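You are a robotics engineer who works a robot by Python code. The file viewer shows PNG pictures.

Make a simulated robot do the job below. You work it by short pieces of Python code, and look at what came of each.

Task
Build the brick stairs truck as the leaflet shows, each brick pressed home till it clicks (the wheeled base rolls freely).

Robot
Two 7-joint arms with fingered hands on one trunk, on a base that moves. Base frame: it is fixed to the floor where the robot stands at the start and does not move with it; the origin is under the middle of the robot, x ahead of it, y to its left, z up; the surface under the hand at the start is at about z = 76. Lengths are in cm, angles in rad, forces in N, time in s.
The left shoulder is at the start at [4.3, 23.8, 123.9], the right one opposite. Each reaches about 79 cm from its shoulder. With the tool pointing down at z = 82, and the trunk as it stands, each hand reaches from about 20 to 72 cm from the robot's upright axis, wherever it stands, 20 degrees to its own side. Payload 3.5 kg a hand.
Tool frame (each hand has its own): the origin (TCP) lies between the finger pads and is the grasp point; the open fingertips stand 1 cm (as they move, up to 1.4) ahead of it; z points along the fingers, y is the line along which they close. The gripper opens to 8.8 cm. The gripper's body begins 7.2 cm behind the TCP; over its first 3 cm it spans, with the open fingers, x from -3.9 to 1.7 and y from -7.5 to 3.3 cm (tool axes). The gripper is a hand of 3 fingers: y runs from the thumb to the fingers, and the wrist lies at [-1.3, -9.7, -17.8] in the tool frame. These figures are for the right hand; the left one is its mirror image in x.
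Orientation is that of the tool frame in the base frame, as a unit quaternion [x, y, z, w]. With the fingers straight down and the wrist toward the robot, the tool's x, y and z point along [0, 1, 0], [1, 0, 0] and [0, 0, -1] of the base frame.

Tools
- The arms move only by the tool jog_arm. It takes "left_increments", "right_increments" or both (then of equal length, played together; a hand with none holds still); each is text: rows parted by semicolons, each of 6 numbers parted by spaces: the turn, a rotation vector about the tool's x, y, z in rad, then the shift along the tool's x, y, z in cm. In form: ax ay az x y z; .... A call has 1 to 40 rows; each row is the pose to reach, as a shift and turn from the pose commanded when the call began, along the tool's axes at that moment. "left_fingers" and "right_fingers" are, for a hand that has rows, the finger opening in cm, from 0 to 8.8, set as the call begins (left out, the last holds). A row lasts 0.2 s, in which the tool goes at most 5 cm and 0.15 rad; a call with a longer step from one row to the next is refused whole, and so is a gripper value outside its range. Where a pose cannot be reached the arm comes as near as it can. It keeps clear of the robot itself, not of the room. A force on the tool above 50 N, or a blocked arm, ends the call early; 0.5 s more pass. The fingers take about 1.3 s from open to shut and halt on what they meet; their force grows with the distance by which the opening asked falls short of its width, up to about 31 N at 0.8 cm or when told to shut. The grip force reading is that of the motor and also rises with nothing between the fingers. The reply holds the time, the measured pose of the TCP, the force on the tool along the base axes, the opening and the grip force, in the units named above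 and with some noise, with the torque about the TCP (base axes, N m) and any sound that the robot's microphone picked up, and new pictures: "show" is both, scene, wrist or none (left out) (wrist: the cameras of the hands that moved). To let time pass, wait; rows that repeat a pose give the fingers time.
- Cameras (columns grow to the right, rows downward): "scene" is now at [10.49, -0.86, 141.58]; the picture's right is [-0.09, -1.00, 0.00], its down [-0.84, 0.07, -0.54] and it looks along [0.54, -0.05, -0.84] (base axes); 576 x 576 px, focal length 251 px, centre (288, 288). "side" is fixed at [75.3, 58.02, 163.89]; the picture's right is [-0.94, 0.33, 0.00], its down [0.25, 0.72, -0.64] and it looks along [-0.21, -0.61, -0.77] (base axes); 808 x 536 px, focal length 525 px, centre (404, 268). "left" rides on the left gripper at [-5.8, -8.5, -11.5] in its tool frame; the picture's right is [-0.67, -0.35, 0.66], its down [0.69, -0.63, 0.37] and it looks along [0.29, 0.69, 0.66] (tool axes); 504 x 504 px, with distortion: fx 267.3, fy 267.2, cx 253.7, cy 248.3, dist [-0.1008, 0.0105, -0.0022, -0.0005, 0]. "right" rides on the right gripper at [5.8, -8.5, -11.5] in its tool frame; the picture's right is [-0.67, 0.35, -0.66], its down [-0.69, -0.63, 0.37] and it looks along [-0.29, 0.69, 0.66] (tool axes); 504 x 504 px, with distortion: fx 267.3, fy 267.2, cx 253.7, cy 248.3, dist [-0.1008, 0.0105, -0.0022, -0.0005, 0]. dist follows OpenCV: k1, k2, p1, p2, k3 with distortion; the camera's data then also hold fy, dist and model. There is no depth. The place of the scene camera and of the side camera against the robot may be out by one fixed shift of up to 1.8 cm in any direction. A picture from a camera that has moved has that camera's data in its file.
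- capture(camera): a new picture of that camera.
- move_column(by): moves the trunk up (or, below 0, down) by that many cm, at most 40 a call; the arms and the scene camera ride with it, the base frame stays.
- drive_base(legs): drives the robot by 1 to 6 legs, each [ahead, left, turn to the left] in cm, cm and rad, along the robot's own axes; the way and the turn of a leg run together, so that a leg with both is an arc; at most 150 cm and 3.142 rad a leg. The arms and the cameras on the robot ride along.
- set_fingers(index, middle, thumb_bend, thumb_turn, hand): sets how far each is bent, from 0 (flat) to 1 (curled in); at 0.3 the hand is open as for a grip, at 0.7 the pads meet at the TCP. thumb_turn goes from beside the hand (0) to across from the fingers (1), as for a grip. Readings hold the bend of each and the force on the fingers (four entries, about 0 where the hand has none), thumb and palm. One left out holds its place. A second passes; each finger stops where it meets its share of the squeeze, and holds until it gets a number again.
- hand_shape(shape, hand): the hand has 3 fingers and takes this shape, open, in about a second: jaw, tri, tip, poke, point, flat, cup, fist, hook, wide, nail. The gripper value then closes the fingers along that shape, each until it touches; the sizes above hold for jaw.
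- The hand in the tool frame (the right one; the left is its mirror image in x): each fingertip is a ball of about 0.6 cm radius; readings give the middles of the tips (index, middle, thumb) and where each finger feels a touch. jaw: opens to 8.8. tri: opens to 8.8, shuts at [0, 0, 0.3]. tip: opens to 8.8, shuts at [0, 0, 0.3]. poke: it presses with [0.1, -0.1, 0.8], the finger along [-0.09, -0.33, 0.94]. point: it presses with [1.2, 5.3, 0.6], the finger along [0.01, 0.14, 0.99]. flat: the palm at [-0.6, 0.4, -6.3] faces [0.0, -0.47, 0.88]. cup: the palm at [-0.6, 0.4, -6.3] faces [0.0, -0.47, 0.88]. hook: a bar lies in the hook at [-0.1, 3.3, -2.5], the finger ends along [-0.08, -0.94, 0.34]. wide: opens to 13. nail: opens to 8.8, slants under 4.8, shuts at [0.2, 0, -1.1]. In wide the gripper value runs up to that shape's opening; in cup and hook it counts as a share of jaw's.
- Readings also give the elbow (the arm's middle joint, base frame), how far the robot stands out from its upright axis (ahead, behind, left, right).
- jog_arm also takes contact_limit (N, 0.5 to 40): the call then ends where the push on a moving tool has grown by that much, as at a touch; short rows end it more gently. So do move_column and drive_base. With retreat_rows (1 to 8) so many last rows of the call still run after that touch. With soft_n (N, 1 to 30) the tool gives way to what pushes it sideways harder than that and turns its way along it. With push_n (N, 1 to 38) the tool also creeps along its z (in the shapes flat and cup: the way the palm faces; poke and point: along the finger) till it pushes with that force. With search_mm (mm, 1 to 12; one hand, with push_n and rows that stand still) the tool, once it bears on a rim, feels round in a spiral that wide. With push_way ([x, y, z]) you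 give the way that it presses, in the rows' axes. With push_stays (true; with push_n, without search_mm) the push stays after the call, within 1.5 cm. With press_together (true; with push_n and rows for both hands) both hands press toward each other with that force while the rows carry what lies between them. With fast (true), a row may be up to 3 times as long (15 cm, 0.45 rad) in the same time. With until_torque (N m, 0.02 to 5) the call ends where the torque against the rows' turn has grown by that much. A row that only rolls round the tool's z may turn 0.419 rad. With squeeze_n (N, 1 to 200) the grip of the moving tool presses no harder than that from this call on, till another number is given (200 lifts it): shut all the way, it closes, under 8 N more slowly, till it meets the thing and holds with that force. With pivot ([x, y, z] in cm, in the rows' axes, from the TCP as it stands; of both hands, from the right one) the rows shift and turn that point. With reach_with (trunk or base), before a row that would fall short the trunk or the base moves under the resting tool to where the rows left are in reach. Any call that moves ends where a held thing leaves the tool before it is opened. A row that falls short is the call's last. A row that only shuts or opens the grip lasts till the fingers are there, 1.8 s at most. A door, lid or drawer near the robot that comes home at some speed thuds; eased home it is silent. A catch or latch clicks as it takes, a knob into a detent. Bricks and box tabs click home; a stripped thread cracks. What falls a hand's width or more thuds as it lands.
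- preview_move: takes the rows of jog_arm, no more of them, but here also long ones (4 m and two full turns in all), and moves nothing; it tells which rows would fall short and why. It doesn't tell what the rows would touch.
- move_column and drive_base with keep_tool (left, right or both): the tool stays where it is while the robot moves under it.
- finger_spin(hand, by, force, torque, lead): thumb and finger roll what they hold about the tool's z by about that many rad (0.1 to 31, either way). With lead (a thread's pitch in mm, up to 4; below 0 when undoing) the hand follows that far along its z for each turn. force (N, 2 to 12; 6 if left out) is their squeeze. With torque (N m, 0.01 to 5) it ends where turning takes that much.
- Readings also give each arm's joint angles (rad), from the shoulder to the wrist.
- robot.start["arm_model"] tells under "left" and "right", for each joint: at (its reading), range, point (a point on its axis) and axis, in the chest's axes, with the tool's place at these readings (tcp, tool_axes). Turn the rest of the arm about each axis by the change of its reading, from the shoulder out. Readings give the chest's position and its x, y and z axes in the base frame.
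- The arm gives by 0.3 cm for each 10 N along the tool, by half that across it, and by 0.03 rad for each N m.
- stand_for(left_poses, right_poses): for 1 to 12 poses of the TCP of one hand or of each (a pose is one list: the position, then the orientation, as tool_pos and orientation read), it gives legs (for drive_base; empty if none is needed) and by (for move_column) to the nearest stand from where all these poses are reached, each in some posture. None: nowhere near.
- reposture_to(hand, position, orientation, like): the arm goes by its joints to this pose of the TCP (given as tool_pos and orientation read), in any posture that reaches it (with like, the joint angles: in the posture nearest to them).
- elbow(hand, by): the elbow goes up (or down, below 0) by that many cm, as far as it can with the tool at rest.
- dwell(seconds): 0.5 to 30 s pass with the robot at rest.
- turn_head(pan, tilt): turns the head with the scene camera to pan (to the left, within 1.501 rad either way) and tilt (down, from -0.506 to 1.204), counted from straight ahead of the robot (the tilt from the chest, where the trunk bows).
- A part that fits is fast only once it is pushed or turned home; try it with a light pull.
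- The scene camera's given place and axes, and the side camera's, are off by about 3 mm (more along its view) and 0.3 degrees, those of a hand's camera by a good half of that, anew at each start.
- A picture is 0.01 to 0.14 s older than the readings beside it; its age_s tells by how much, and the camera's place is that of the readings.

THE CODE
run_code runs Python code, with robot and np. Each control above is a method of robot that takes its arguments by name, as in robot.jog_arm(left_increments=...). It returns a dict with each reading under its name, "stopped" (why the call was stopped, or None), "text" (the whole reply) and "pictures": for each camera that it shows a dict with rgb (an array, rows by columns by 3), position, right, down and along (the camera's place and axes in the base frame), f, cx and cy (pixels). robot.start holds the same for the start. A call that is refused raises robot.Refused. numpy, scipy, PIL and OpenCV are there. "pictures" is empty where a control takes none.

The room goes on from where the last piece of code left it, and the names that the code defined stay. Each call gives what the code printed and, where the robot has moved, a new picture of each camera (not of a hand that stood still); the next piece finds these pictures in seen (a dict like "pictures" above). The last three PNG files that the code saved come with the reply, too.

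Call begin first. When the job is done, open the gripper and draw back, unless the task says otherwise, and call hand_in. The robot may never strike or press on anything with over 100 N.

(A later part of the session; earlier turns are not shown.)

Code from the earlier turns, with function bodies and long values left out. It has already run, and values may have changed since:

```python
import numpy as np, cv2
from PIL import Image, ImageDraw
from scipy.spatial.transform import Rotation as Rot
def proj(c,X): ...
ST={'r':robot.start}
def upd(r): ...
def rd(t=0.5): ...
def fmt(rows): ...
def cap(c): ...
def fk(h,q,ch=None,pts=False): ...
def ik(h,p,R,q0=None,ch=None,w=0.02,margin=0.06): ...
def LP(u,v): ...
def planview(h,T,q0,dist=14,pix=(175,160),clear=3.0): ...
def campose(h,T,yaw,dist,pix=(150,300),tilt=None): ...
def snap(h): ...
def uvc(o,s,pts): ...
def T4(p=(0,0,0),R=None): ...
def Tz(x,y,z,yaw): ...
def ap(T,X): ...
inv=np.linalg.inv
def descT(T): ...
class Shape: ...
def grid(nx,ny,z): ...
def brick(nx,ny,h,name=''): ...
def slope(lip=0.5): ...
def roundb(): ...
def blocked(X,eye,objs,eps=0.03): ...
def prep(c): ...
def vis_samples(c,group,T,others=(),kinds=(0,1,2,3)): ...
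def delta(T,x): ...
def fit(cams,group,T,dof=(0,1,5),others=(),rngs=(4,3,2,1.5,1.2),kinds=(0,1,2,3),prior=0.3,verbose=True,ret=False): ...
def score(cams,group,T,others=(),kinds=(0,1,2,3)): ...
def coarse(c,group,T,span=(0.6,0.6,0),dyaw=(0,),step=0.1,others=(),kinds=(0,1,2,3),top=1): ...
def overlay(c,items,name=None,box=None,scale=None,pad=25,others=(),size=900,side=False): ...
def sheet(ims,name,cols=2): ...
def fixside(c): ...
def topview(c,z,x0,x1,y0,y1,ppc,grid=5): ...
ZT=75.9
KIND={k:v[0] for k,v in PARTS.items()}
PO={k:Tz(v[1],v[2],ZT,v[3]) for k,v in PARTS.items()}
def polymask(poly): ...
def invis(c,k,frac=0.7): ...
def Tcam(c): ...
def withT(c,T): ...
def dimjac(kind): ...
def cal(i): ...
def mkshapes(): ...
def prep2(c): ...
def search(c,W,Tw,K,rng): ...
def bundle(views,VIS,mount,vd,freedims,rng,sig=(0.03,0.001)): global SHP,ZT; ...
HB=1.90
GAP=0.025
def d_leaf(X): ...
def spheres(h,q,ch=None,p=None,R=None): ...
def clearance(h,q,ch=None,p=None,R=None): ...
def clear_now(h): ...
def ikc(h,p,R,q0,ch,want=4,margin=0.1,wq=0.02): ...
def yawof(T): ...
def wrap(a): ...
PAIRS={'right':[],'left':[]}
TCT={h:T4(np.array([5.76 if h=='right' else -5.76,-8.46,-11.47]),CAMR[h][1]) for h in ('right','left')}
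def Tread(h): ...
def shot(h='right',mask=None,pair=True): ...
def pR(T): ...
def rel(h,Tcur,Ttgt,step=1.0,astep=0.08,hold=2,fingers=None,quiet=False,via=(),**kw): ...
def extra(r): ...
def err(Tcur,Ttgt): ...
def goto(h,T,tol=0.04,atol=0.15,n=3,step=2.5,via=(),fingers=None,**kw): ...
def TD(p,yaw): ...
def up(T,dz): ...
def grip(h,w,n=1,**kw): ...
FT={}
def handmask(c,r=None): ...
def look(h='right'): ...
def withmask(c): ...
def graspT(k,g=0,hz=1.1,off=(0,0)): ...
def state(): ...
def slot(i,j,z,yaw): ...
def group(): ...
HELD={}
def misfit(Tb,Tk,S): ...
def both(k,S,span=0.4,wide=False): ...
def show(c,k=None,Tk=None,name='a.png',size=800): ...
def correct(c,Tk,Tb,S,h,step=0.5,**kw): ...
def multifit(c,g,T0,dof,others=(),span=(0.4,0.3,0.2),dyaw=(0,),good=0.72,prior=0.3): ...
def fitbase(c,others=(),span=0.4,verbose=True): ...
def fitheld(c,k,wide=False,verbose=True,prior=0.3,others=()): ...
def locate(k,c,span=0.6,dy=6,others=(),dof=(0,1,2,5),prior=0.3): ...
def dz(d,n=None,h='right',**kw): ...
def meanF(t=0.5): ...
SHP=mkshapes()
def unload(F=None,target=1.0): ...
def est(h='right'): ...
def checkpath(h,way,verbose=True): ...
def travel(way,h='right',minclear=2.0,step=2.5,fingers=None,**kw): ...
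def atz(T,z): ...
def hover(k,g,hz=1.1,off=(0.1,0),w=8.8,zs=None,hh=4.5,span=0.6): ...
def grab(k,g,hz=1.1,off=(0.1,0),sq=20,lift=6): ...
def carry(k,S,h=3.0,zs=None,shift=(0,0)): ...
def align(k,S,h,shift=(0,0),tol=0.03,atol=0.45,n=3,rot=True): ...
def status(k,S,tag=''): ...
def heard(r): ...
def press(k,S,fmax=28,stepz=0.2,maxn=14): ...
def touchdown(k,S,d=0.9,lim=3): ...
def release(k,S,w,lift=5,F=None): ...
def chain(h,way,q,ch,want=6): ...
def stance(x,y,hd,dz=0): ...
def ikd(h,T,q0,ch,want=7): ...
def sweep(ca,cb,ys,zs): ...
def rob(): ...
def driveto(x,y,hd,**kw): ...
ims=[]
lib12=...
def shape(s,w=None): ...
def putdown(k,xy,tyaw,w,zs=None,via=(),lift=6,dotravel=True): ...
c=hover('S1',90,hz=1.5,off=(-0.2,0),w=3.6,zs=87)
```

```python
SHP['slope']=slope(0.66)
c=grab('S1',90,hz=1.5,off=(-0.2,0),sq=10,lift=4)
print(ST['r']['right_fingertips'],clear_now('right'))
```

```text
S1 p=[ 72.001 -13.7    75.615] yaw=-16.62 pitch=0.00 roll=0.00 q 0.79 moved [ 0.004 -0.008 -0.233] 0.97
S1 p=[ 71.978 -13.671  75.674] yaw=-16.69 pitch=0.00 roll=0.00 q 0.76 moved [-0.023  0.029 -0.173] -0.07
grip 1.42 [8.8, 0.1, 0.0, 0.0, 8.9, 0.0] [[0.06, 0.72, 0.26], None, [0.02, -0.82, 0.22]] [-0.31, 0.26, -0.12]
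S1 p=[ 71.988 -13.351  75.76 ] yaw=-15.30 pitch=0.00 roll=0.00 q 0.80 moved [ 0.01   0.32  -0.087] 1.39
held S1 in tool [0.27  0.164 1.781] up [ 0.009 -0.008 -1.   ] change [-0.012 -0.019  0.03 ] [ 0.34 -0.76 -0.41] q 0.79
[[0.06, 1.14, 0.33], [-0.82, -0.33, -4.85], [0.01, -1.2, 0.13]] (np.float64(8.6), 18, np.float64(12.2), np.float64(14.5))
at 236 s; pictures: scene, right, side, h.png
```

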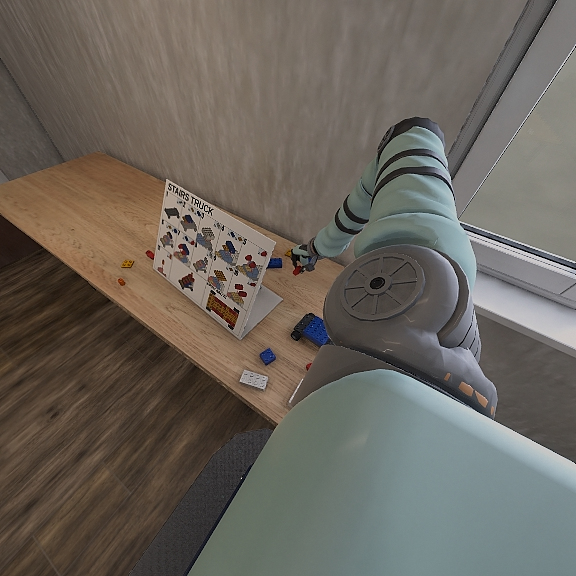

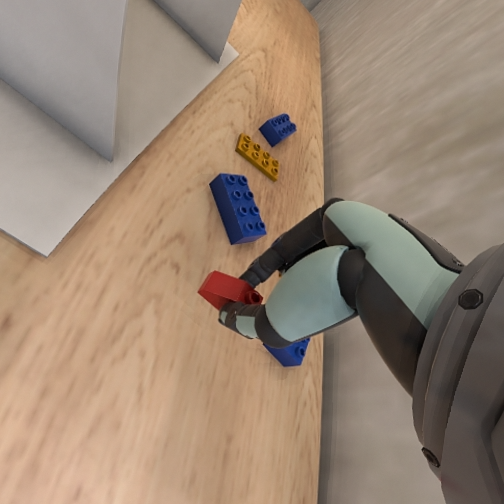

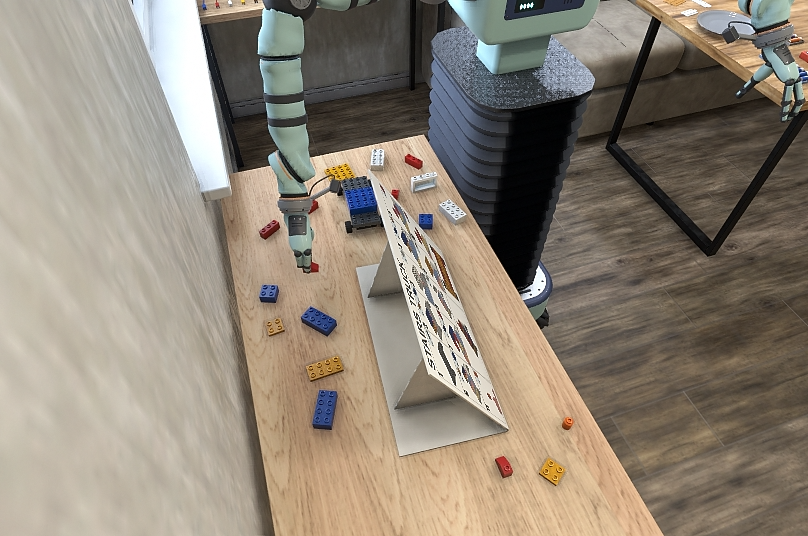

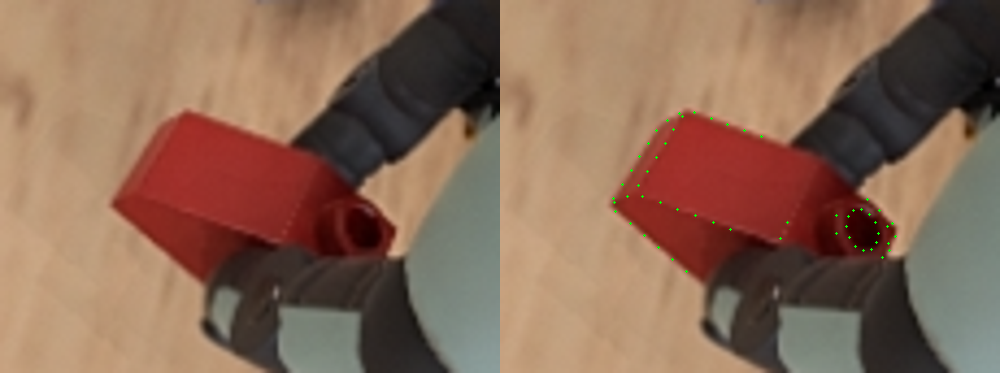

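```python
dz(-4,3)
driveto(11.3,-72,90)
putdown('S1',(68.5,-43.5),45,3.6)
```

```text
robot [11.25, -72.33, 1.573] R [71.61, -39.78, 85.68] L [-22.98, -32.38, 102.94] None []
path: leaflet 27.4 wall 12.7 table 11.4 ikerr 0.89 q [ 1.25  1.46 -2.55  1.73  2.75  0.73 -0.39]
Traceback (most recent call last):
  File "code47", line 4, in <module>
    putdown('S1',(68.5,-43.5),45,3.6)
    ~~~~~~~^^^^^^^^^^^^^^^^^^^^^^^^^^
AssertionError: right hand would fall short: row 6 (row 6: joint 3, 5 at its end (1 is at the shoulder); short by 1.0 cm and 0.105 rad; another posture of the arm reaches the last pose; with reach_with the robot looks for a place from which the rows are in reach)
right fingertips at the last pose, as now bent (base frame): [[69.2, -42.8, 78.5], [68.9, -44.5, 83.7], [67.7, -44.5, 78.7]]
at 240 s; pictures: scene, right, left, side
```

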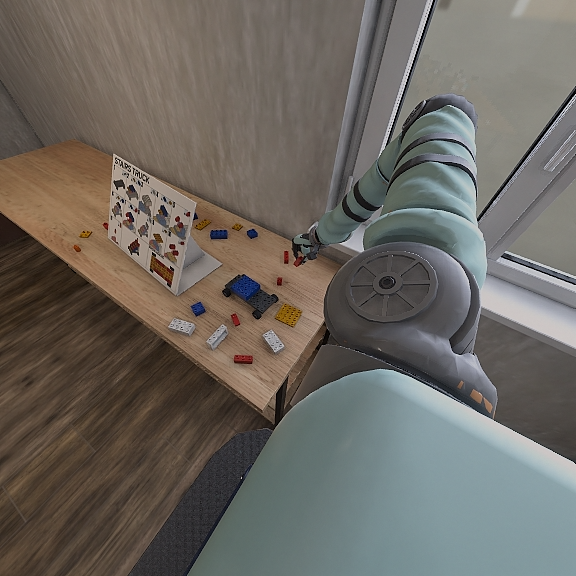

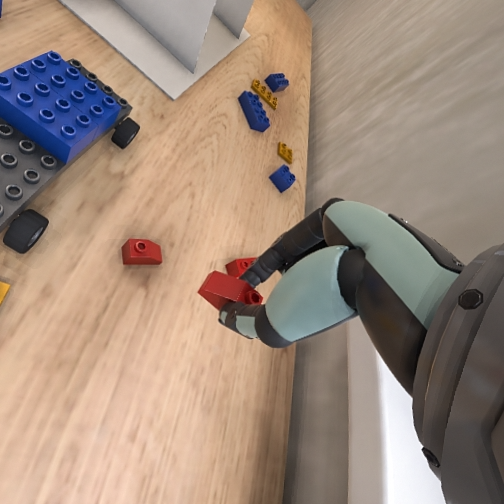

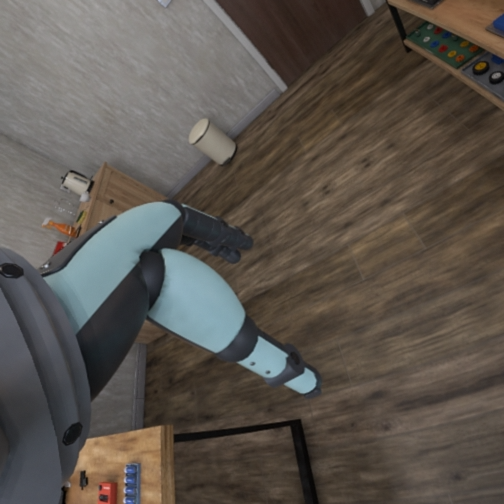

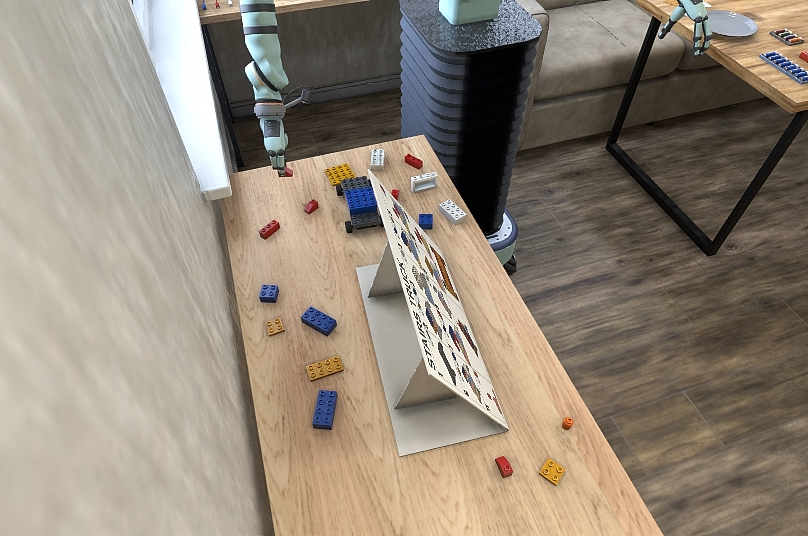

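```python
print(ST['r']['right_joint angles'],ST['r']['right_elbow'])
for i in range(3):
    r=upd(robot.elbow(hand='right',by=-3)); print(r['right_joint angles'],r['right_elbow'],r['right_tool_pos'],extra(r),clear_now('right'))
    if r['right_joint angles'][5]<-0.4: break
```

```text
[1.213, 1.74, -2.264, 1.628, 2.143, 0.22, -0.197] [64.44, -62.37, 128.81]
[0.583, 1.785, -1.522, 1.648, 2.726, 0.129, -0.812] [64.85, -64.94, 127.17] [71.57, -39.62, 85.57] [] (np.float64(27.3), 15, np.float64(12.8), np.float64(18.6))
[0.583, 1.785, -1.52, 1.648, 2.723, 0.131, -0.808] [64.73, -64.81, 127.51] [71.55, -39.62, 85.6] ['right hand out of reach, approached as far as the arm can: row 1'] (np.float64(27.3), 15, np.float64(12.8), np.float64(18.6))
[0.583, 1.785, -1.522, 1.648, 2.723, 0.131, -0.808] [64.85, -64.76, 127.16] [71.54, -39.59, 85.59] ['right hand out of reach, approached as far as the arm can: row 1'] (np.float64(27.3), 15, np.float64(12.8), np.float64(18.6))
at 242 s; pictures: scene, side
```

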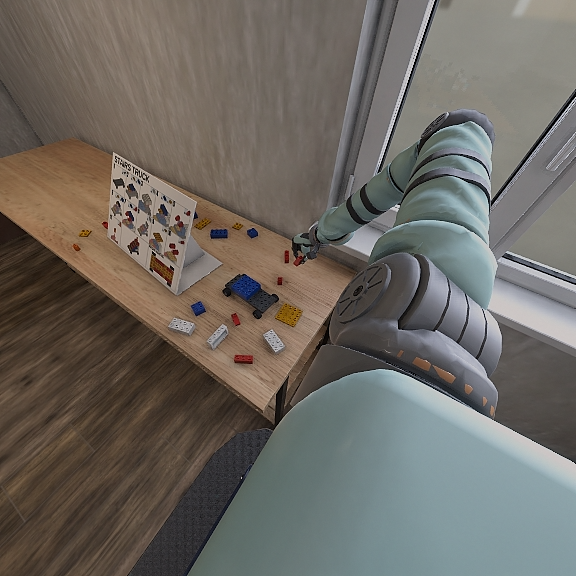

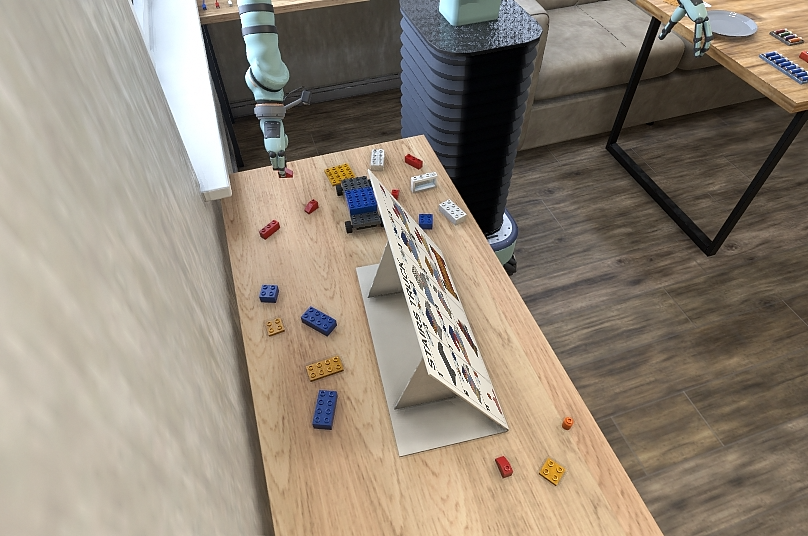

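```python
def jpath(q1,h='right'):
    q0=np.array(ST['r'][h+'_joint angles']); w=[99,99,99]; ps=[]
    for t in np.linspace(0,1,15):
        q=q0+(q1-q0)*t; a,b,c_=clearance(h,q); p,R=fk(h,q); ps.append(p); w=[min(w[0],a.min()),min(w[1],b.min()),min(w[2],p[2])]
    ps=np.array(ps); print('joint path: leaflet %.1f wall %.1f min tcp z %.1f'%tuple(w),'range',ps.min(0).round(1),ps.max(0).round(1)); return w
def repost(T,like,h='right',zmin=82):
    p,R=pR(T); q,e=ik(h,p,R,like,w=0.05); print('target q',q.round(2),'e %.2f'%e); w=jpath(q,h)
    assert e<0.2 and w[0]>4 and w[1]>3 and w[2]>zmin
    r=upd(robot.reposture_to(hand=h,position=[float(v) for v in p],orientation=[float(v) for v in R.as_quat()],like=[float(v) for v in q]))
    print(r[h+'_tool_pos'],r[h+'_joint angles'],r['stopped'],extra(r)); return r
repost(TD((68.5,-43.5,88),50),[0.1,1.5,-0.5,1.7,1.0,-0.7,1.2])
c=look(); fitheld(c,'S1')
```

```text
target q [-0.57  1.79 -0.24  1.93  0.55 -0.67  2.06] e 0.00
joint path: leaflet 26.6 wall 12.8 min tcp z 84.4 range [ 63.7 -46.4  84.4] [ 71.5 -40.1  88. ]
Traceback (most recent call last):
  File "code49", line 12, in <module>
    repost(TD((68.5,-43.5,88),50),[0.1,1.5,-0.5,1.7,1.0,-0.7,1.2])
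    ~~~~~~^^^^^^^^^^^^^^^^^^^^^^^^^^^^^^^^^^^^^^^^^^^^^^^^^^^^^^^^
  File "code49", line 10, in repost
    r=upd(robot.reposture_to(hand=h,position=[float(v) for v in p],orientation=[float(v) for v in R.as_quat()],like=[float(v) for v in q]))
          ~~~~~~~~~~~~~~~~~~^^^^^^^^^^^^^^^^^^^^^^^^^^^^^^^^^^^^^^^^^^^^^^^^^^^^^^^^^^^^^^^^^^^^^^^^^^^^^^^^^^^^^^^^^^^^^^^^^^^^^^^^^^^^^^
Refused: it found no way there; nothing moved
at 242 s; pictures: scene, side
```

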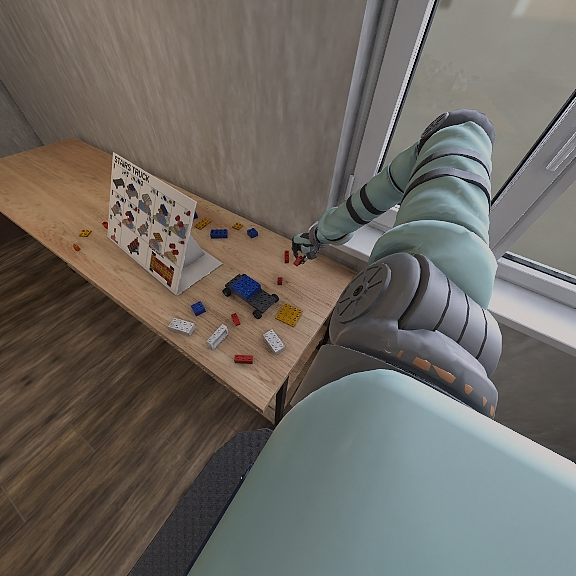

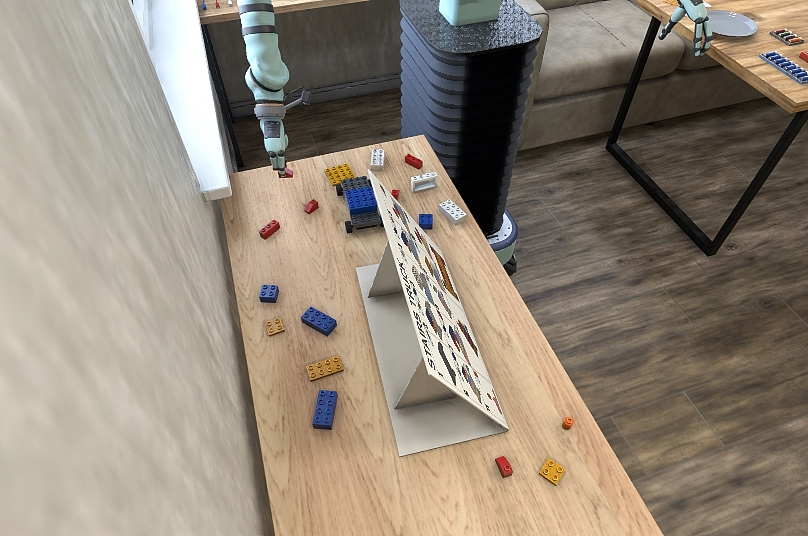

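```python
done=False
for T_,like in [(TD((70,-38,88),70),[0.3,1.6,-0.8,1.6,1.6,-0.5,0.2]),(TD((68,-34,90),70),[0.4,1.5,-0.7,1.6,1.4,-0.7,0.5]),(TD((66,-34,92),60),[0.5,1.4,-0.7,1.7,1.2,-0.9,0.8])]:
    try:
        repost(T_,like); done=True; break
    except (robot.Refused,AssertionError) as e: print('refused',e)
c=look(); fitheld(c,'S1')
```

```text
target q [-0.32  1.61 -0.27  1.68  1.05 -0.44  0.99] e 0.00
joint path: leaflet 22.6 wall 12.8 min tcp z 85.6 range [ 64.7 -40.1  85.6] [ 71.5 -38.   88. ]
refused it found no way there; nothing moved
target q [-0.01  1.66 -0.53  1.7   1.09 -0.52  1.08] e 0.00
joint path: leaflet 19.7 wall 12.8 min tcp z 86.0 range [ 64.2 -40.1  86. ] [ 71.5 -34.   90. ]
refused it found no way there; nothing moved
target q [ 0.11  1.74 -0.65  1.84  0.97 -0.71  1.54] e 0.00
joint path: leaflet 18.6 wall 12.8 min tcp z 86.0 range [ 62.2 -40.1  86. ] [ 71.5 -34.   92. ]
refused it found no way there; nothing moved
held S1 in tool [0.277 0.155 1.777] up [-0.    -0.007 -1.   ] change [-0.007 -0.009  0.004] [-0.04  0.51  0.28] q 0.80
at 242 s; pictures: scene, side
```

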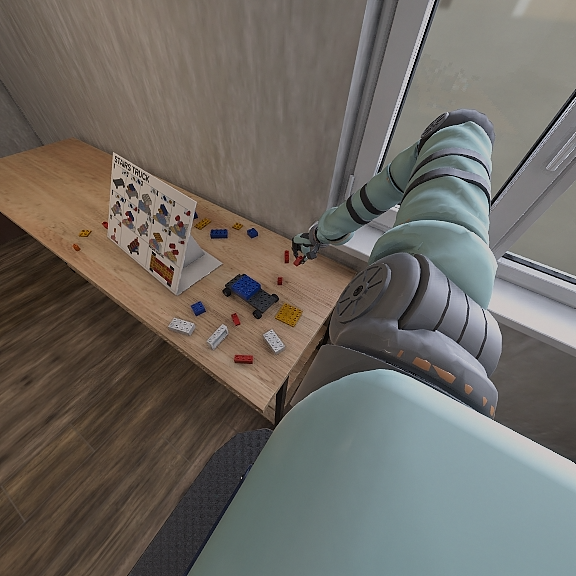

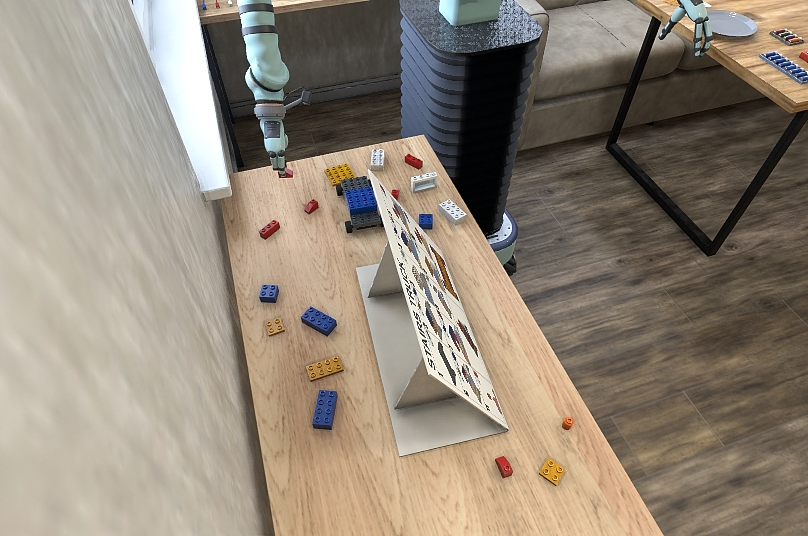

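```python
def jrows(qs,h='right',dq=0.08):
    q0=np.array(ST['r'][h+'_joint angles']); p0,R0=fk(h,q0); rows=[]; qa=q0; ps=[]; w=[99,99]
    for qb in qs:
        qb=np.array(qb,float); 
        pa_,Ra_=fk(h,qa); n=1; 
        while True:
            L=[fk(h,qa+(qb-qa)*i/n) for i in range(n+1)]
            if max(np.linalg.norm(L[i+1][0]-L[i][0]) for i in range(n))<3 and max(np.linalg.norm(cv2.Rodrigues(L[i][1].T@L[i+1][1])[0]) for i in range(n))<0.1 and np.abs(qb-qa).max()/n<0.2: break
            n+=1
        for i,(p,R) in enumerate(L[1:]):
            rows.append(np.r_[cv2.Rodrigues(R0.T@R)[0].ravel(),R0.T@(p-p0)]); ps.append(np.r_[p,np.degrees(np.arccos(-R[2,2]))]); a,b,_=clearance(h,qa+(qb-qa)*(i+1)/n); w=[min(w[0],a.min()),min(w[1],b.min())]
        qa=qb
    ps=np.array(ps); print(len(rows),'rows; tcp/tilt range',ps.min(0).round(1),ps.max(0).round(1),'clear',np.round(w,1)); return rows,ps
q0=np.array(ST['r']['right_joint angles'])
qb=q0.copy(); qb[5]=-0.6; qb[1]+=0.05
rows,ps=jrows([qb]); print(robot.preview_move(right_increments=fmt(rows))['text'])
qc,e=ik('right',*pR(TD((68,-34,90),70)),[0.4,1.5,-0.7,1.6,1.4,-0.7,0.5],w=0.05)
rows,ps=jrows([qb,qc]); print(robot.preview_move(right_increments=fmt(rows))['text'])
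```

```text
7 rows; tcp/tilt range [ 65.4 -49.3  85.4   3.4] [ 70.4 -41.1  86.1  24.9] clear [27.6 11.6]
every row is in reach
right fingertips at the last pose, as now bent (base frame): [[64.9, -48.1, 85.1], [66.7, -47.0, 90.1], [65.7, -50.1, 86.0]]
code51:12: RuntimeWarning: invalid value encountered in arccos
  rows.append(np.r_[cv2.Rodrigues(R0.T@R)[0].ravel(),R0.T@(p-p0)]); ps.append(np.r_[p,np.degrees(np.arccos(-R[2,2]))]); a,b,_=clearance(h,qa+(qb-qa)*(i+1)/n); w=[min(w[0],a.min()),min(w[1],b.min())]
19 rows; tcp/tilt range [ 65.3 -49.3  85.4   nan] [ 70.4 -34.   90.    nan] clear [19.7 11.6]
every row is in reach
right fingertips at the last pose, as now bent (base frame): [[68.2, -32.5, 89.3], [68.6, -34.2, 94.5], [67.6, -34.7, 89.4]]
at 242 s; pictures: scene, side
```

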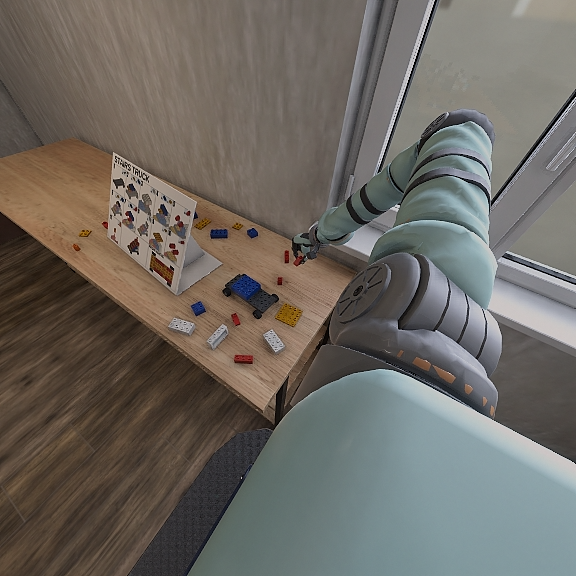

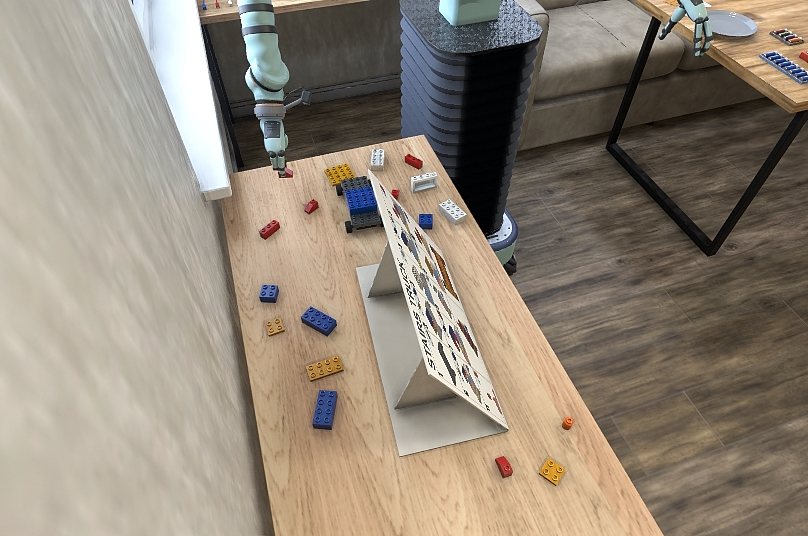

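```python
rows,ps=jrows([qb]); r=upd(robot.jog_arm(right_increments=fmt(rows+[rows[-1]]))); print(r['right_joint angles'],r['right_tool_pos'],r['right_elbow'],extra(r))
if r['right_joint angles'][5]<-0.3:
    r=upd(robot.elbow(hand='right',by=-6)); print(r['right_joint angles'],r['right_elbow'],extra(r))
    rows,ps=jrows([qc]); r=upd(robot.jog_arm(right_increments=fmt(rows+[rows[-1]]))); print(r['right_joint angles'],r['right_tool_pos'],r['right_elbow'],extra(r))
c=look(); fitheld(c,'S1')
```

```text
7 rows; tcp/tilt range [ 65.4 -49.3  85.4   3.4] [ 70.4 -41.1  86.1  24.9] clear [27.6 11.6]
[0.403, 1.822, -1.326, 1.642, 2.683, -0.604, -0.773] [65.43, -48.79, 85.63] [64.95, -66.13, 128.37] []
[-0.487, 1.569, -0.129, 1.597, 2.238, -0.906, -0.351] [65.16, -72.42, 122.51] []
9 rows; tcp/tilt range [ 66.1 -48.   85.7   nan] [ 68.4 -33.9  90.2   nan] clear [19.6 12.3]
[-0.147, 1.555, -0.283, 1.686, 1.161, -0.644, 0.967] [68.08, -33.48, 89.99] [65.53, -68.64, 120.99] []
held S1 in tool [0.291 0.137 1.766] up [ 0.014  0.003 -1.   ] change [-0.014 -0.018  0.011] [-0.61 -0.78 -0.21] q 0.91
at 249 s; pictures: scene, right, side
```

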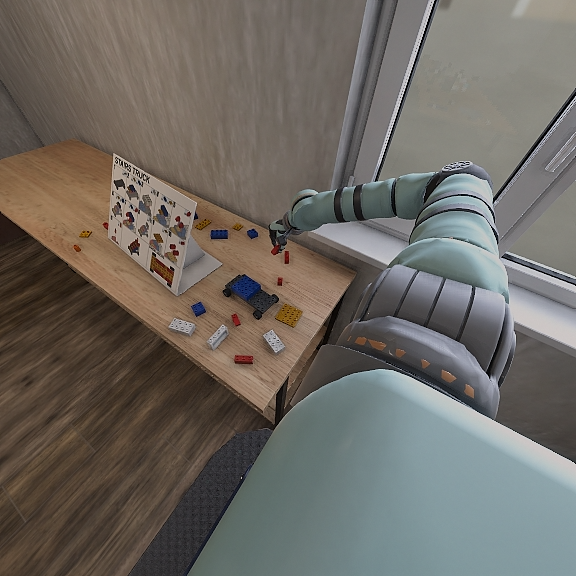

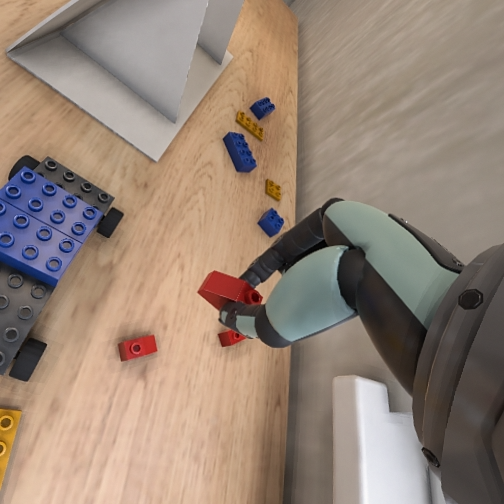

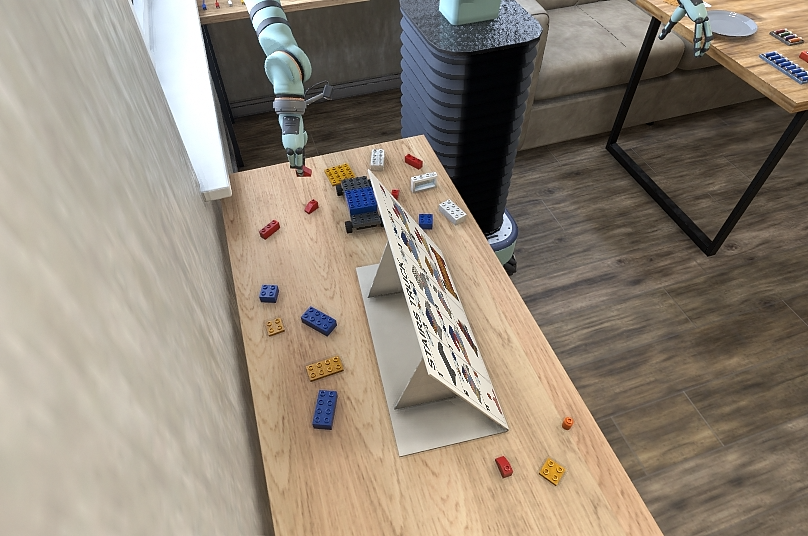

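```python
dz(-5,3)
r=upd(robot.move_column(by=-6)); print(r['right_joint angles'],r['right_tool_pos'])
driveto(11.3,-79,90)
putdown('S1',(68.5,-43.5),45,3.6)
```

```text
[-0.258, 1.986, -0.375, 1.808, 1.049, -0.305, 1.292] [67.91, -33.58, 88.98]
robot [11.14, -79.19, 1.572] R [68.07, -40.69, 89.02] L [-22.88, -39.12, 97.05] None []
path: leaflet 25.7 wall 15.4 table 11.3 ikerr 0.00 q [-0.03  1.6  -0.6   1.78  0.71 -0.81  1.94]
travel -> [68.44, -43.64, 78.84] F [-0.8, -0.7, -0.3] q [-0.07  1.6  -0.54  1.79  0.72 -0.83  1.93] clear [29.8, 18.0, 15.6, 11.5] 
  >> ["stopped in row 11 (right hand): the force on the tool changed by as much as was asked; the commanded pose now lies on the row's line, as far along as the tool got"]
  F [-0.03, 0.27, 0.81] M [-0.01, -0.01, 0.0] fingers [9.1, 0.0, 0.0, 0.0, 9.0, 0.0] 
held S1 in tool [0.244 0.212 1.83 ] up [ 0.001 -0.002 -1.   ] change [ 0.047  0.075 -0.064] [0.31 0.7  1.22] q 0.92
   bottom z 75.60137952164713
S1 p=[ 68.564 -43.236  75.519] yaw=-43.18 pitch=0.00 roll=0.00 q 0.91 moved [ 0.035 -0.025 -0.328] -0.51
at 262 s; pictures: scene, right, left, side, h.png
```

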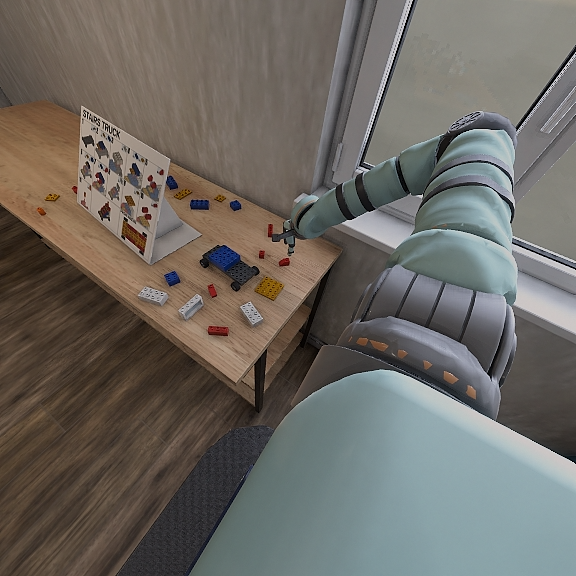

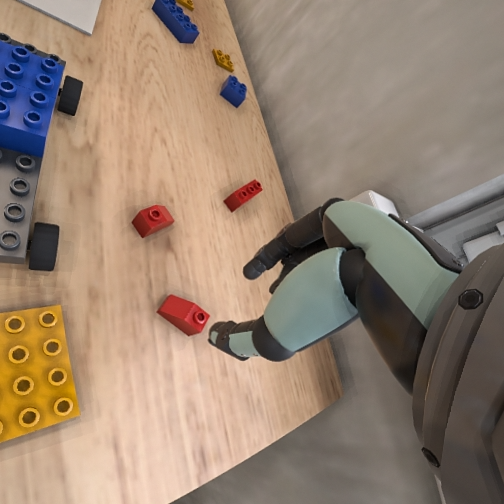

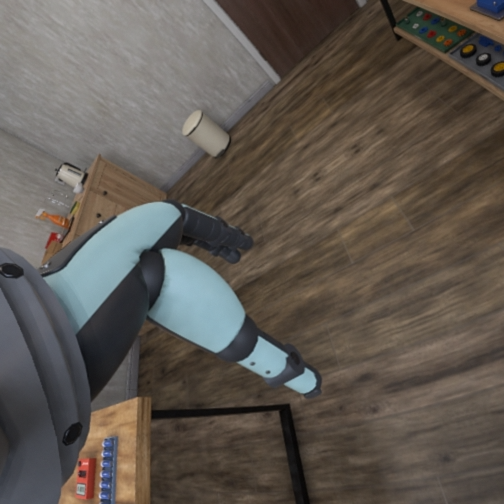

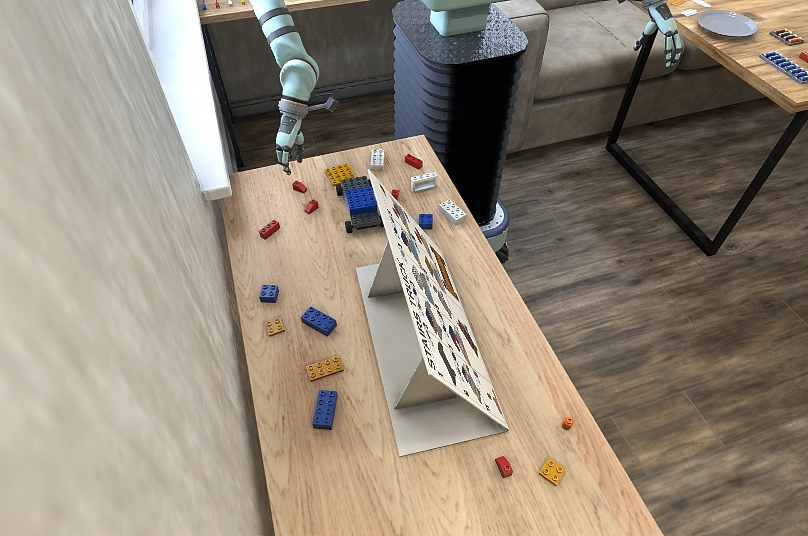

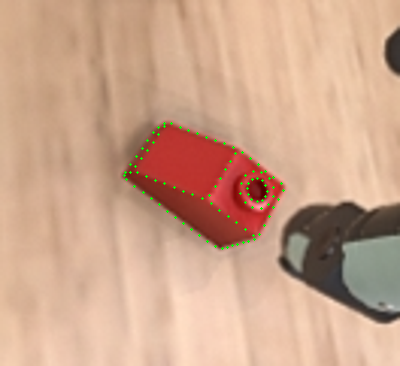

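```python
cS=look(); 
Tb,q=multifit(cS,group(),PO['base'],(0,1,2,5)); print(descT(Tb),q)
def shp_gap(kind,gap,dh=0.0):
    global GAP,HB
    g0,h0=GAP,HB; GAP=gap; HB=h0+dh; s=slope(0.66) if kind=='slope' else mkshapes()[kind]; GAP,HB=g0,h0; return s
cs=[cal(i) for i in range(7)]
tests=[('S1',cS),('S2',cS),('R1',cS),('S3',cs[2]),('S3',cs[1]),('S3',cs[5]),('S2',cs[1]),('BB2',cs[5]),('BB2',cs[6]),('W2',cs[5]),('R2',cs[1]),('R1',cs[1]),('W1',cs[1])]
for gap,dh in ((0.025,0),(0.025,-0.06),(0.045,0),(0.045,-0.06),(0.06,0),(0.01,0.02)):
    out=[];qq=[]
    for k_,c_ in tests:
        T0=PO[k_].copy(); T0[2,3]=ZT
        T_,q=multifit(c_,shp_gap(KIND[k_],gap,dh),T0,(0,1,2,5),span=(0.3,0.3,0.1),good=0,prior=0.05); out.append(T_[2,3]-ZT); qq.append(q)
    print(gap,dh,np.round(out,2),'mean %.2f q %.3f'%(np.mean(out),np.mean(qq)))
```

```text
p=[ 56.306 -31.661  78.863] yaw=-95.12 pitch=0.00 roll=0.00 0.7342848287877042
0.025 0 [-0.33 -0.12 -0.34 -0.08 -0.2  -0.59 -0.18 -0.29 -0.17 -0.16 -0.17 -0.41 -0.09] mean -0.24 q 0.811
0.025 -0.06 [-0.23 -0.13 -0.25 -0.06 -0.2  -0.53 -0.14 -0.15 -0.07 -0.09 -0.03 -0.26  0.03] mean -0.16 q 0.801
0.045 0 [-0.08  0.19 -0.04  0.24  0.25 -0.33  0.14 -0.07  0.09  0.02  0.03 -0.18  0.13] mean 0.03 q 0.820
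0.045 -0.06 [ 0.03  0.19  0.08  0.25  0.24 -0.24  0.19  0.06  0.18  0.09  0.18 -0.03  0.25] mean 0.11 q 0.813
0.06 0 [ 0.13  0.47  0.2   0.45  0.6  -0.05  0.37  0.08  0.29  0.15  0.2   0.02  0.27] mean 0.24 q 0.807
0.01 0.02 [-0.56 -0.36 -0.62 -0.35 -0.56 -0.8  -0.46 -0.5  -0.41 -0.31 -0.38 -0.64 -0.26] mean -0.48 q 0.798
at 262 s; pictures: none, as the robot has not moved
```

```python
lib13=r'''
GAP=0.043; SHP=mkshapes(); SHP['slope']=slope(0.66)
def zoff():
    P_=np.array([p[:3,3] for p in PAIRS['right']]); return np.median(P_,0)
def grab(k,g,hz=1.1,off=(0,0),sq=20,lift=6,touch=False):
    c=look(); locate(k,c,span=0.3,dy=2,dof=(0,1,5)); G=graspT(k,g,hz,off)
    zs=[]; 
    def rec(c,d): zs[:]=[z+d for z in zs]+[c['tool'][2,3],ST['r']['right_tool_pos'][2]]
    rec(c,0)
    for h in (2.0,0.0):
        zc=np.mean(zs); d=ZT+hz+0.3+h-zc; Tt=atz(G,c['tool'][2,3]+d)
        r=rel('right',c['tool'],Tt,step=0.5,contact_limit=4,quiet=True,via=[atz(G,c['tool'][2,3]+min(0,d)*0.15)]); assert not r['stopped']
        c=look(); rec(c,d)
        e=c['tool'][2,3]-np.mean(zs); c['position']=c['position']-[0,0,e]; c['tool']=up(c['tool'],-e)
        locate(k,c,span=0.3,dy=2,dof=(0,1,5)); G=graspT(k,g,hz,off)
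    zin=np.mean(zs)-ZT; print('z samples',np.round(zs,2),'tcp above table %.2f'%zin,'off',err(c['tool'],G))
    grip('right',0,squeeze_n=sq); r=rd(0.5); print('grip',r['right_width'],r['right_finger forces'],r.get('right_touch'),r['right_mean force'])
    c=look(); e=c['tool'][2,3]-ZT-zin; c['position']=c['position']-[0,0,e]; c['tool']=up(c['tool'],-e)
    locate(k,c,span=0.4,dy=6,dof=(0,1,5)); HELD[k]=inv(c['tool'])@PO[k]; print('  in tool',HELD[k][:3,3])
    if lift:
        dz(-lift,int(np.ceil(lift/0.8))); c=look(); Tk=fitheld(c,k); overlay(c,[(SHP[KIND[k]],Tk)],'h.png',size=450,pad=25,side=True)
    return c
ZFIX={'on':False}
def fitheld(c,k,wide=False,verbose=True,prior=0.3,others=(),zfix=None):
    sh=SHP[KIND[k]]; T0=c['tool']@HELD[k]; zfix=ZFIX['on'] if zfix is None else zfix
    T,q=multifit(c,sh,T0,(0,1,3,4,5) if zfix else range(6),others,span=((0.4,0.4,0.3) if wide else (0.2,0.2,0.1))*np.array([1,1,0 if zfix else 1]),dyaw=np.arange(-6,6.1,2) if wide else (0,),prior=prior)
    H=inv(c['tool'])@T; D=inv(HELD[k])@H
    if verbose: print('held',k,'in tool',H[:3,3],'up',H[:3,2],'change',D[:3,3],np.degrees(Rot.from_matrix(D[:3,:3]).as_rotvec()).round(2),'q %.2f'%q)
    HELD[k]=H; ST['qk']=q; return T
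def hover(k,g,hz=1.1,off=(0,0),w=8.8,zs=None,hh=4.5,span=0.6):
    PO[k][2,3]=ZT; G=graspT(k,g,hz,off); T0=est(); zs=zs or max(T0[2,3],G[2,3]+9)
    travel([atz(T0,zs),atz(G,zs),up(G,hh)],fingers=w)
    c=look(); locate(k,c,span=span,dof=(0,1,5)); overlay(c,[(SHP[KIND[k]],PO[k])],'h.png',size=400,pad=25); return c
'''
open('lib13.py','w').write(lib13); exec(lib13)
print(len(PAIRS['right']),zoff(),TCT['right'][:3,3])
Rm=Rot.from_matrix([p[:3,:3] for p in PAIRS['right']]).mean(); print(np.degrees((Rot.from_matrix(TCT['right'][:3,:3]).inv()*Rm).as_rotvec()))
dz(-3,2)
driveto(11.3,-66,90)
hover('R1',0,w=6.6,zs=87); grab('R1',0,hz=1.2,sq=10,lift=5)
putdown('R1',(75.5,-44),110,6.2)
```

```text
100 [  5.718  -8.484 -11.44 ] [  5.76  -8.46 -11.47]
[ 0.007 -0.055  0.012]
robot [11.38, -65.96, 1.569] R [68.97, -30.54, 86.45] L [-22.62, -25.64, 97.04] None []
path: leaflet 16.0 wall 5.6 table 14.3 ikerr 0.00 q [-0.04  1.66 -0.54  1.55  1.   -0.74  1.75]
travel -> [77.99, -31.3, 81.79] F [0.7, -1.1, -0.7] q [-0.08  1.67 -0.51  1.56  0.99 -0.74  1.76] clear [18.5, 18.0, 5.6, 14.6] 
R1 p=[ 77.813 -31.188  75.847] yaw=33.73 pitch=0.00 roll=0.00 q 0.87 moved [-0.108  0.004  0.   ] 0.22
R1 p=[ 77.813 -31.187  75.847] yaw=33.72 pitch=0.00 roll=0.00 q 0.86 moved [0.    0.001 0.   ] -0.01
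R1 p=[ 77.877 -31.094  75.847] yaw=33.99 pitch=0.00 roll=0.00 q 0.75 moved [0.064 0.093 0.   ] 0.27
R1 p=[ 77.875 -31.028  75.847] yaw=33.69 pitch=0.00 roll=0.00 q 0.78 moved [-0.002  0.067  0.   ] -0.31
z samples [77.35 77.35 77.36 77.33 77.28 77.46] tcp above table 1.51 off (array([0.022, 0.037, 0.042]), array([-0.052, -0.108, -0.476]))
grip 4.15 [10.2, 0.0, 0.0, 0.0, 10.2, 0.0] [[0.0, 2.25, 0.33], None, [0.01, -2.57, 0.28]] [0.2, 0.26, -0.04]
R1 p=[ 77.713 -31.137  75.847] yaw=33.14 pitch=0.00 roll=0.00 q 0.84 moved [-0.162 -0.109  0.   ] -0.55
  in tool [ 0.018 -0.155  1.508]
held R1 in tool [-0.001 -0.099  1.541] up [ 0.001 -0.013 -1.   ] change [ 0.056 -0.018 -0.033] [ 0.05 -0.7   0.22] q 0.83
path: leaflet 18.3 wall 2.8 table 11.2 ikerr 0.00 q [-0.59  1.61 -0.31  1.3  -0.17  0.74  1.01]
travel -> [75.43, -43.76, 78.61] F [-0.2, 0.6, -0.7] q [-0.65  1.58 -0.2   1.31 -0.26  0.73  1.08] clear [33.7, 16.0, 2.9, 11.5] 
  >> ["stopped in row 12 (right hand): the force on the tool changed by as much as was asked; the commanded pose now lies on the row's line, as far along as the tool got"]
  F [0.35, -0.14, 1.15] M [0.02, -0.01, 0.0] fingers [10.1, 0.0, 0.0, 0.1, 10.3, 0.0] 
held R1 in tool [-0.074 -0.052  1.565] up [-0.002 -0.017 -1.   ] change [ 0.048 -0.073 -0.025] [ 0.17 -0.19  0.98] q 0.82
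   bottom z 75.65822389135765
R1 p=[ 75.358 -44.026  75.777] yaw=109.94 pitch=0.00 roll=0.00 q 0.81 moved [-0.053  0.033 -0.07 ] 0.05
at 285 s; pictures: scene, right, left, side, h.png
```

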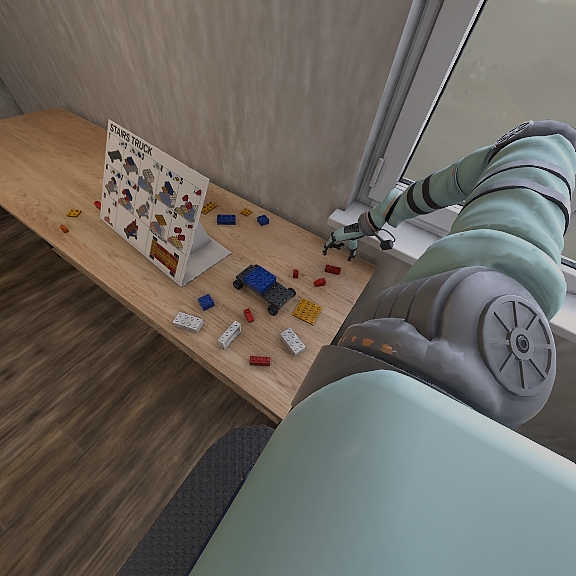

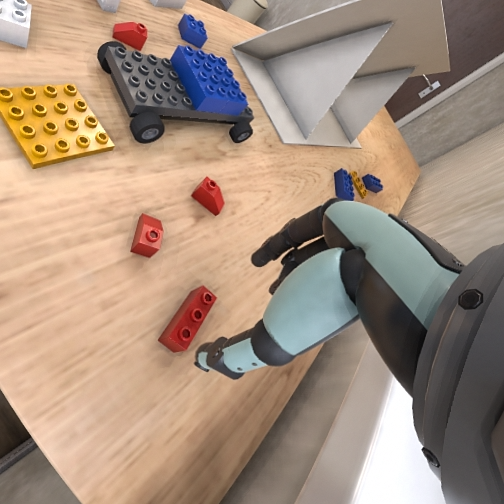

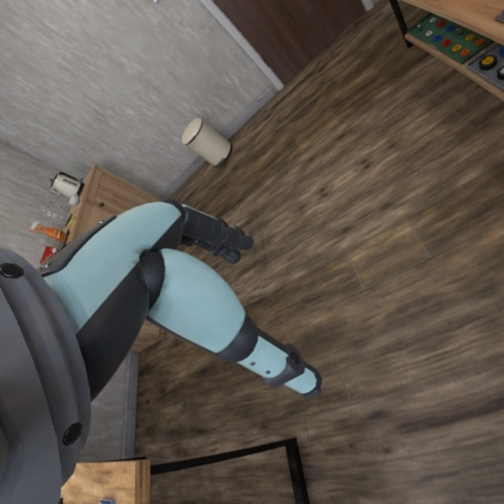

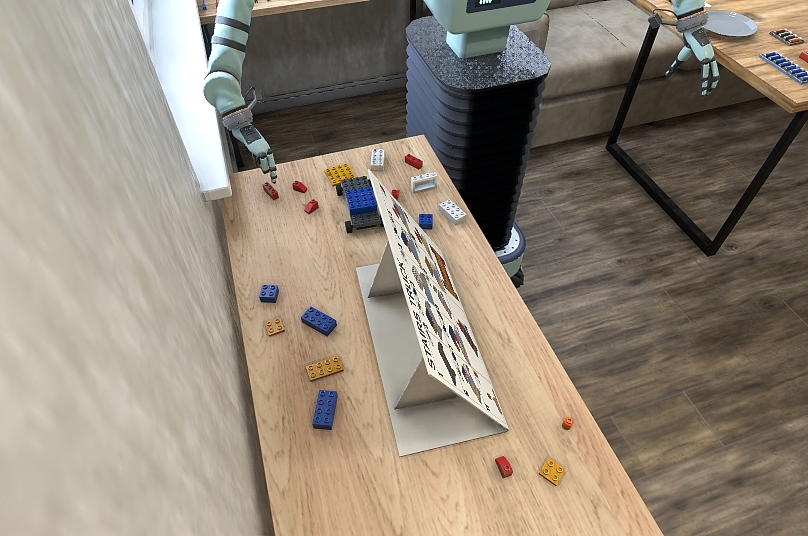

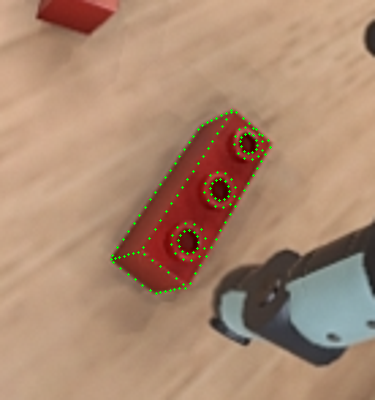

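```python
TCT['right'][:3,3]=zoff()
travel([TD((72,-34,88),50)])
checkpath('right',[TD((60,-30,90),70),TD((50,-32,90),110),TD((47.1,-33.5,88),152),TD((47.1,-33.5,78),152)])
checkpath('right',[TD((60,-30,90),70),TD((50,-32,90),110),TD((47.1,-33.5,88),152),TD((47.1,-33.5,78),152),TD((48,-32,82),40),TD((48,-32,78),40)])
print(descT(PO['S3']),descT(PO['WIN']))
```

```text
path: leaflet 20.3 wall 5.5 table 16.8 ikerr 3.40 q [-0.62  2.3  -0.44  1.88 -0.09 -0.35  2.99]
travel -> [72.0, -33.88, 88.13] F [0.1, -0.1, -0.4] q [-0.74  2.44 -0.44  1.88  2.55  0.4   0.11] clear [20.2, 18.0, 12.3, 20.9] 
path: leaflet 11.7 wall 16.6 table 14.2 ikerr 3.57 q [-1.14  2.56  0.12  1.96  1.1   0.53 -0.05]
path: leaflet 11.7 wall 16.6 table 13.9 ikerr 7.29 q [-1.14  2.56  0.16  2.27  2.85  1.   -0.23]
p=[ 46.904 -33.554  75.847] yaw=62.46 pitch=0.00 roll=0.00 p=[ 39.433 -33.742  75.847] yaw=0.74 pitch=0.00 roll=0.00
at 289 s; pictures: scene, right, side
```

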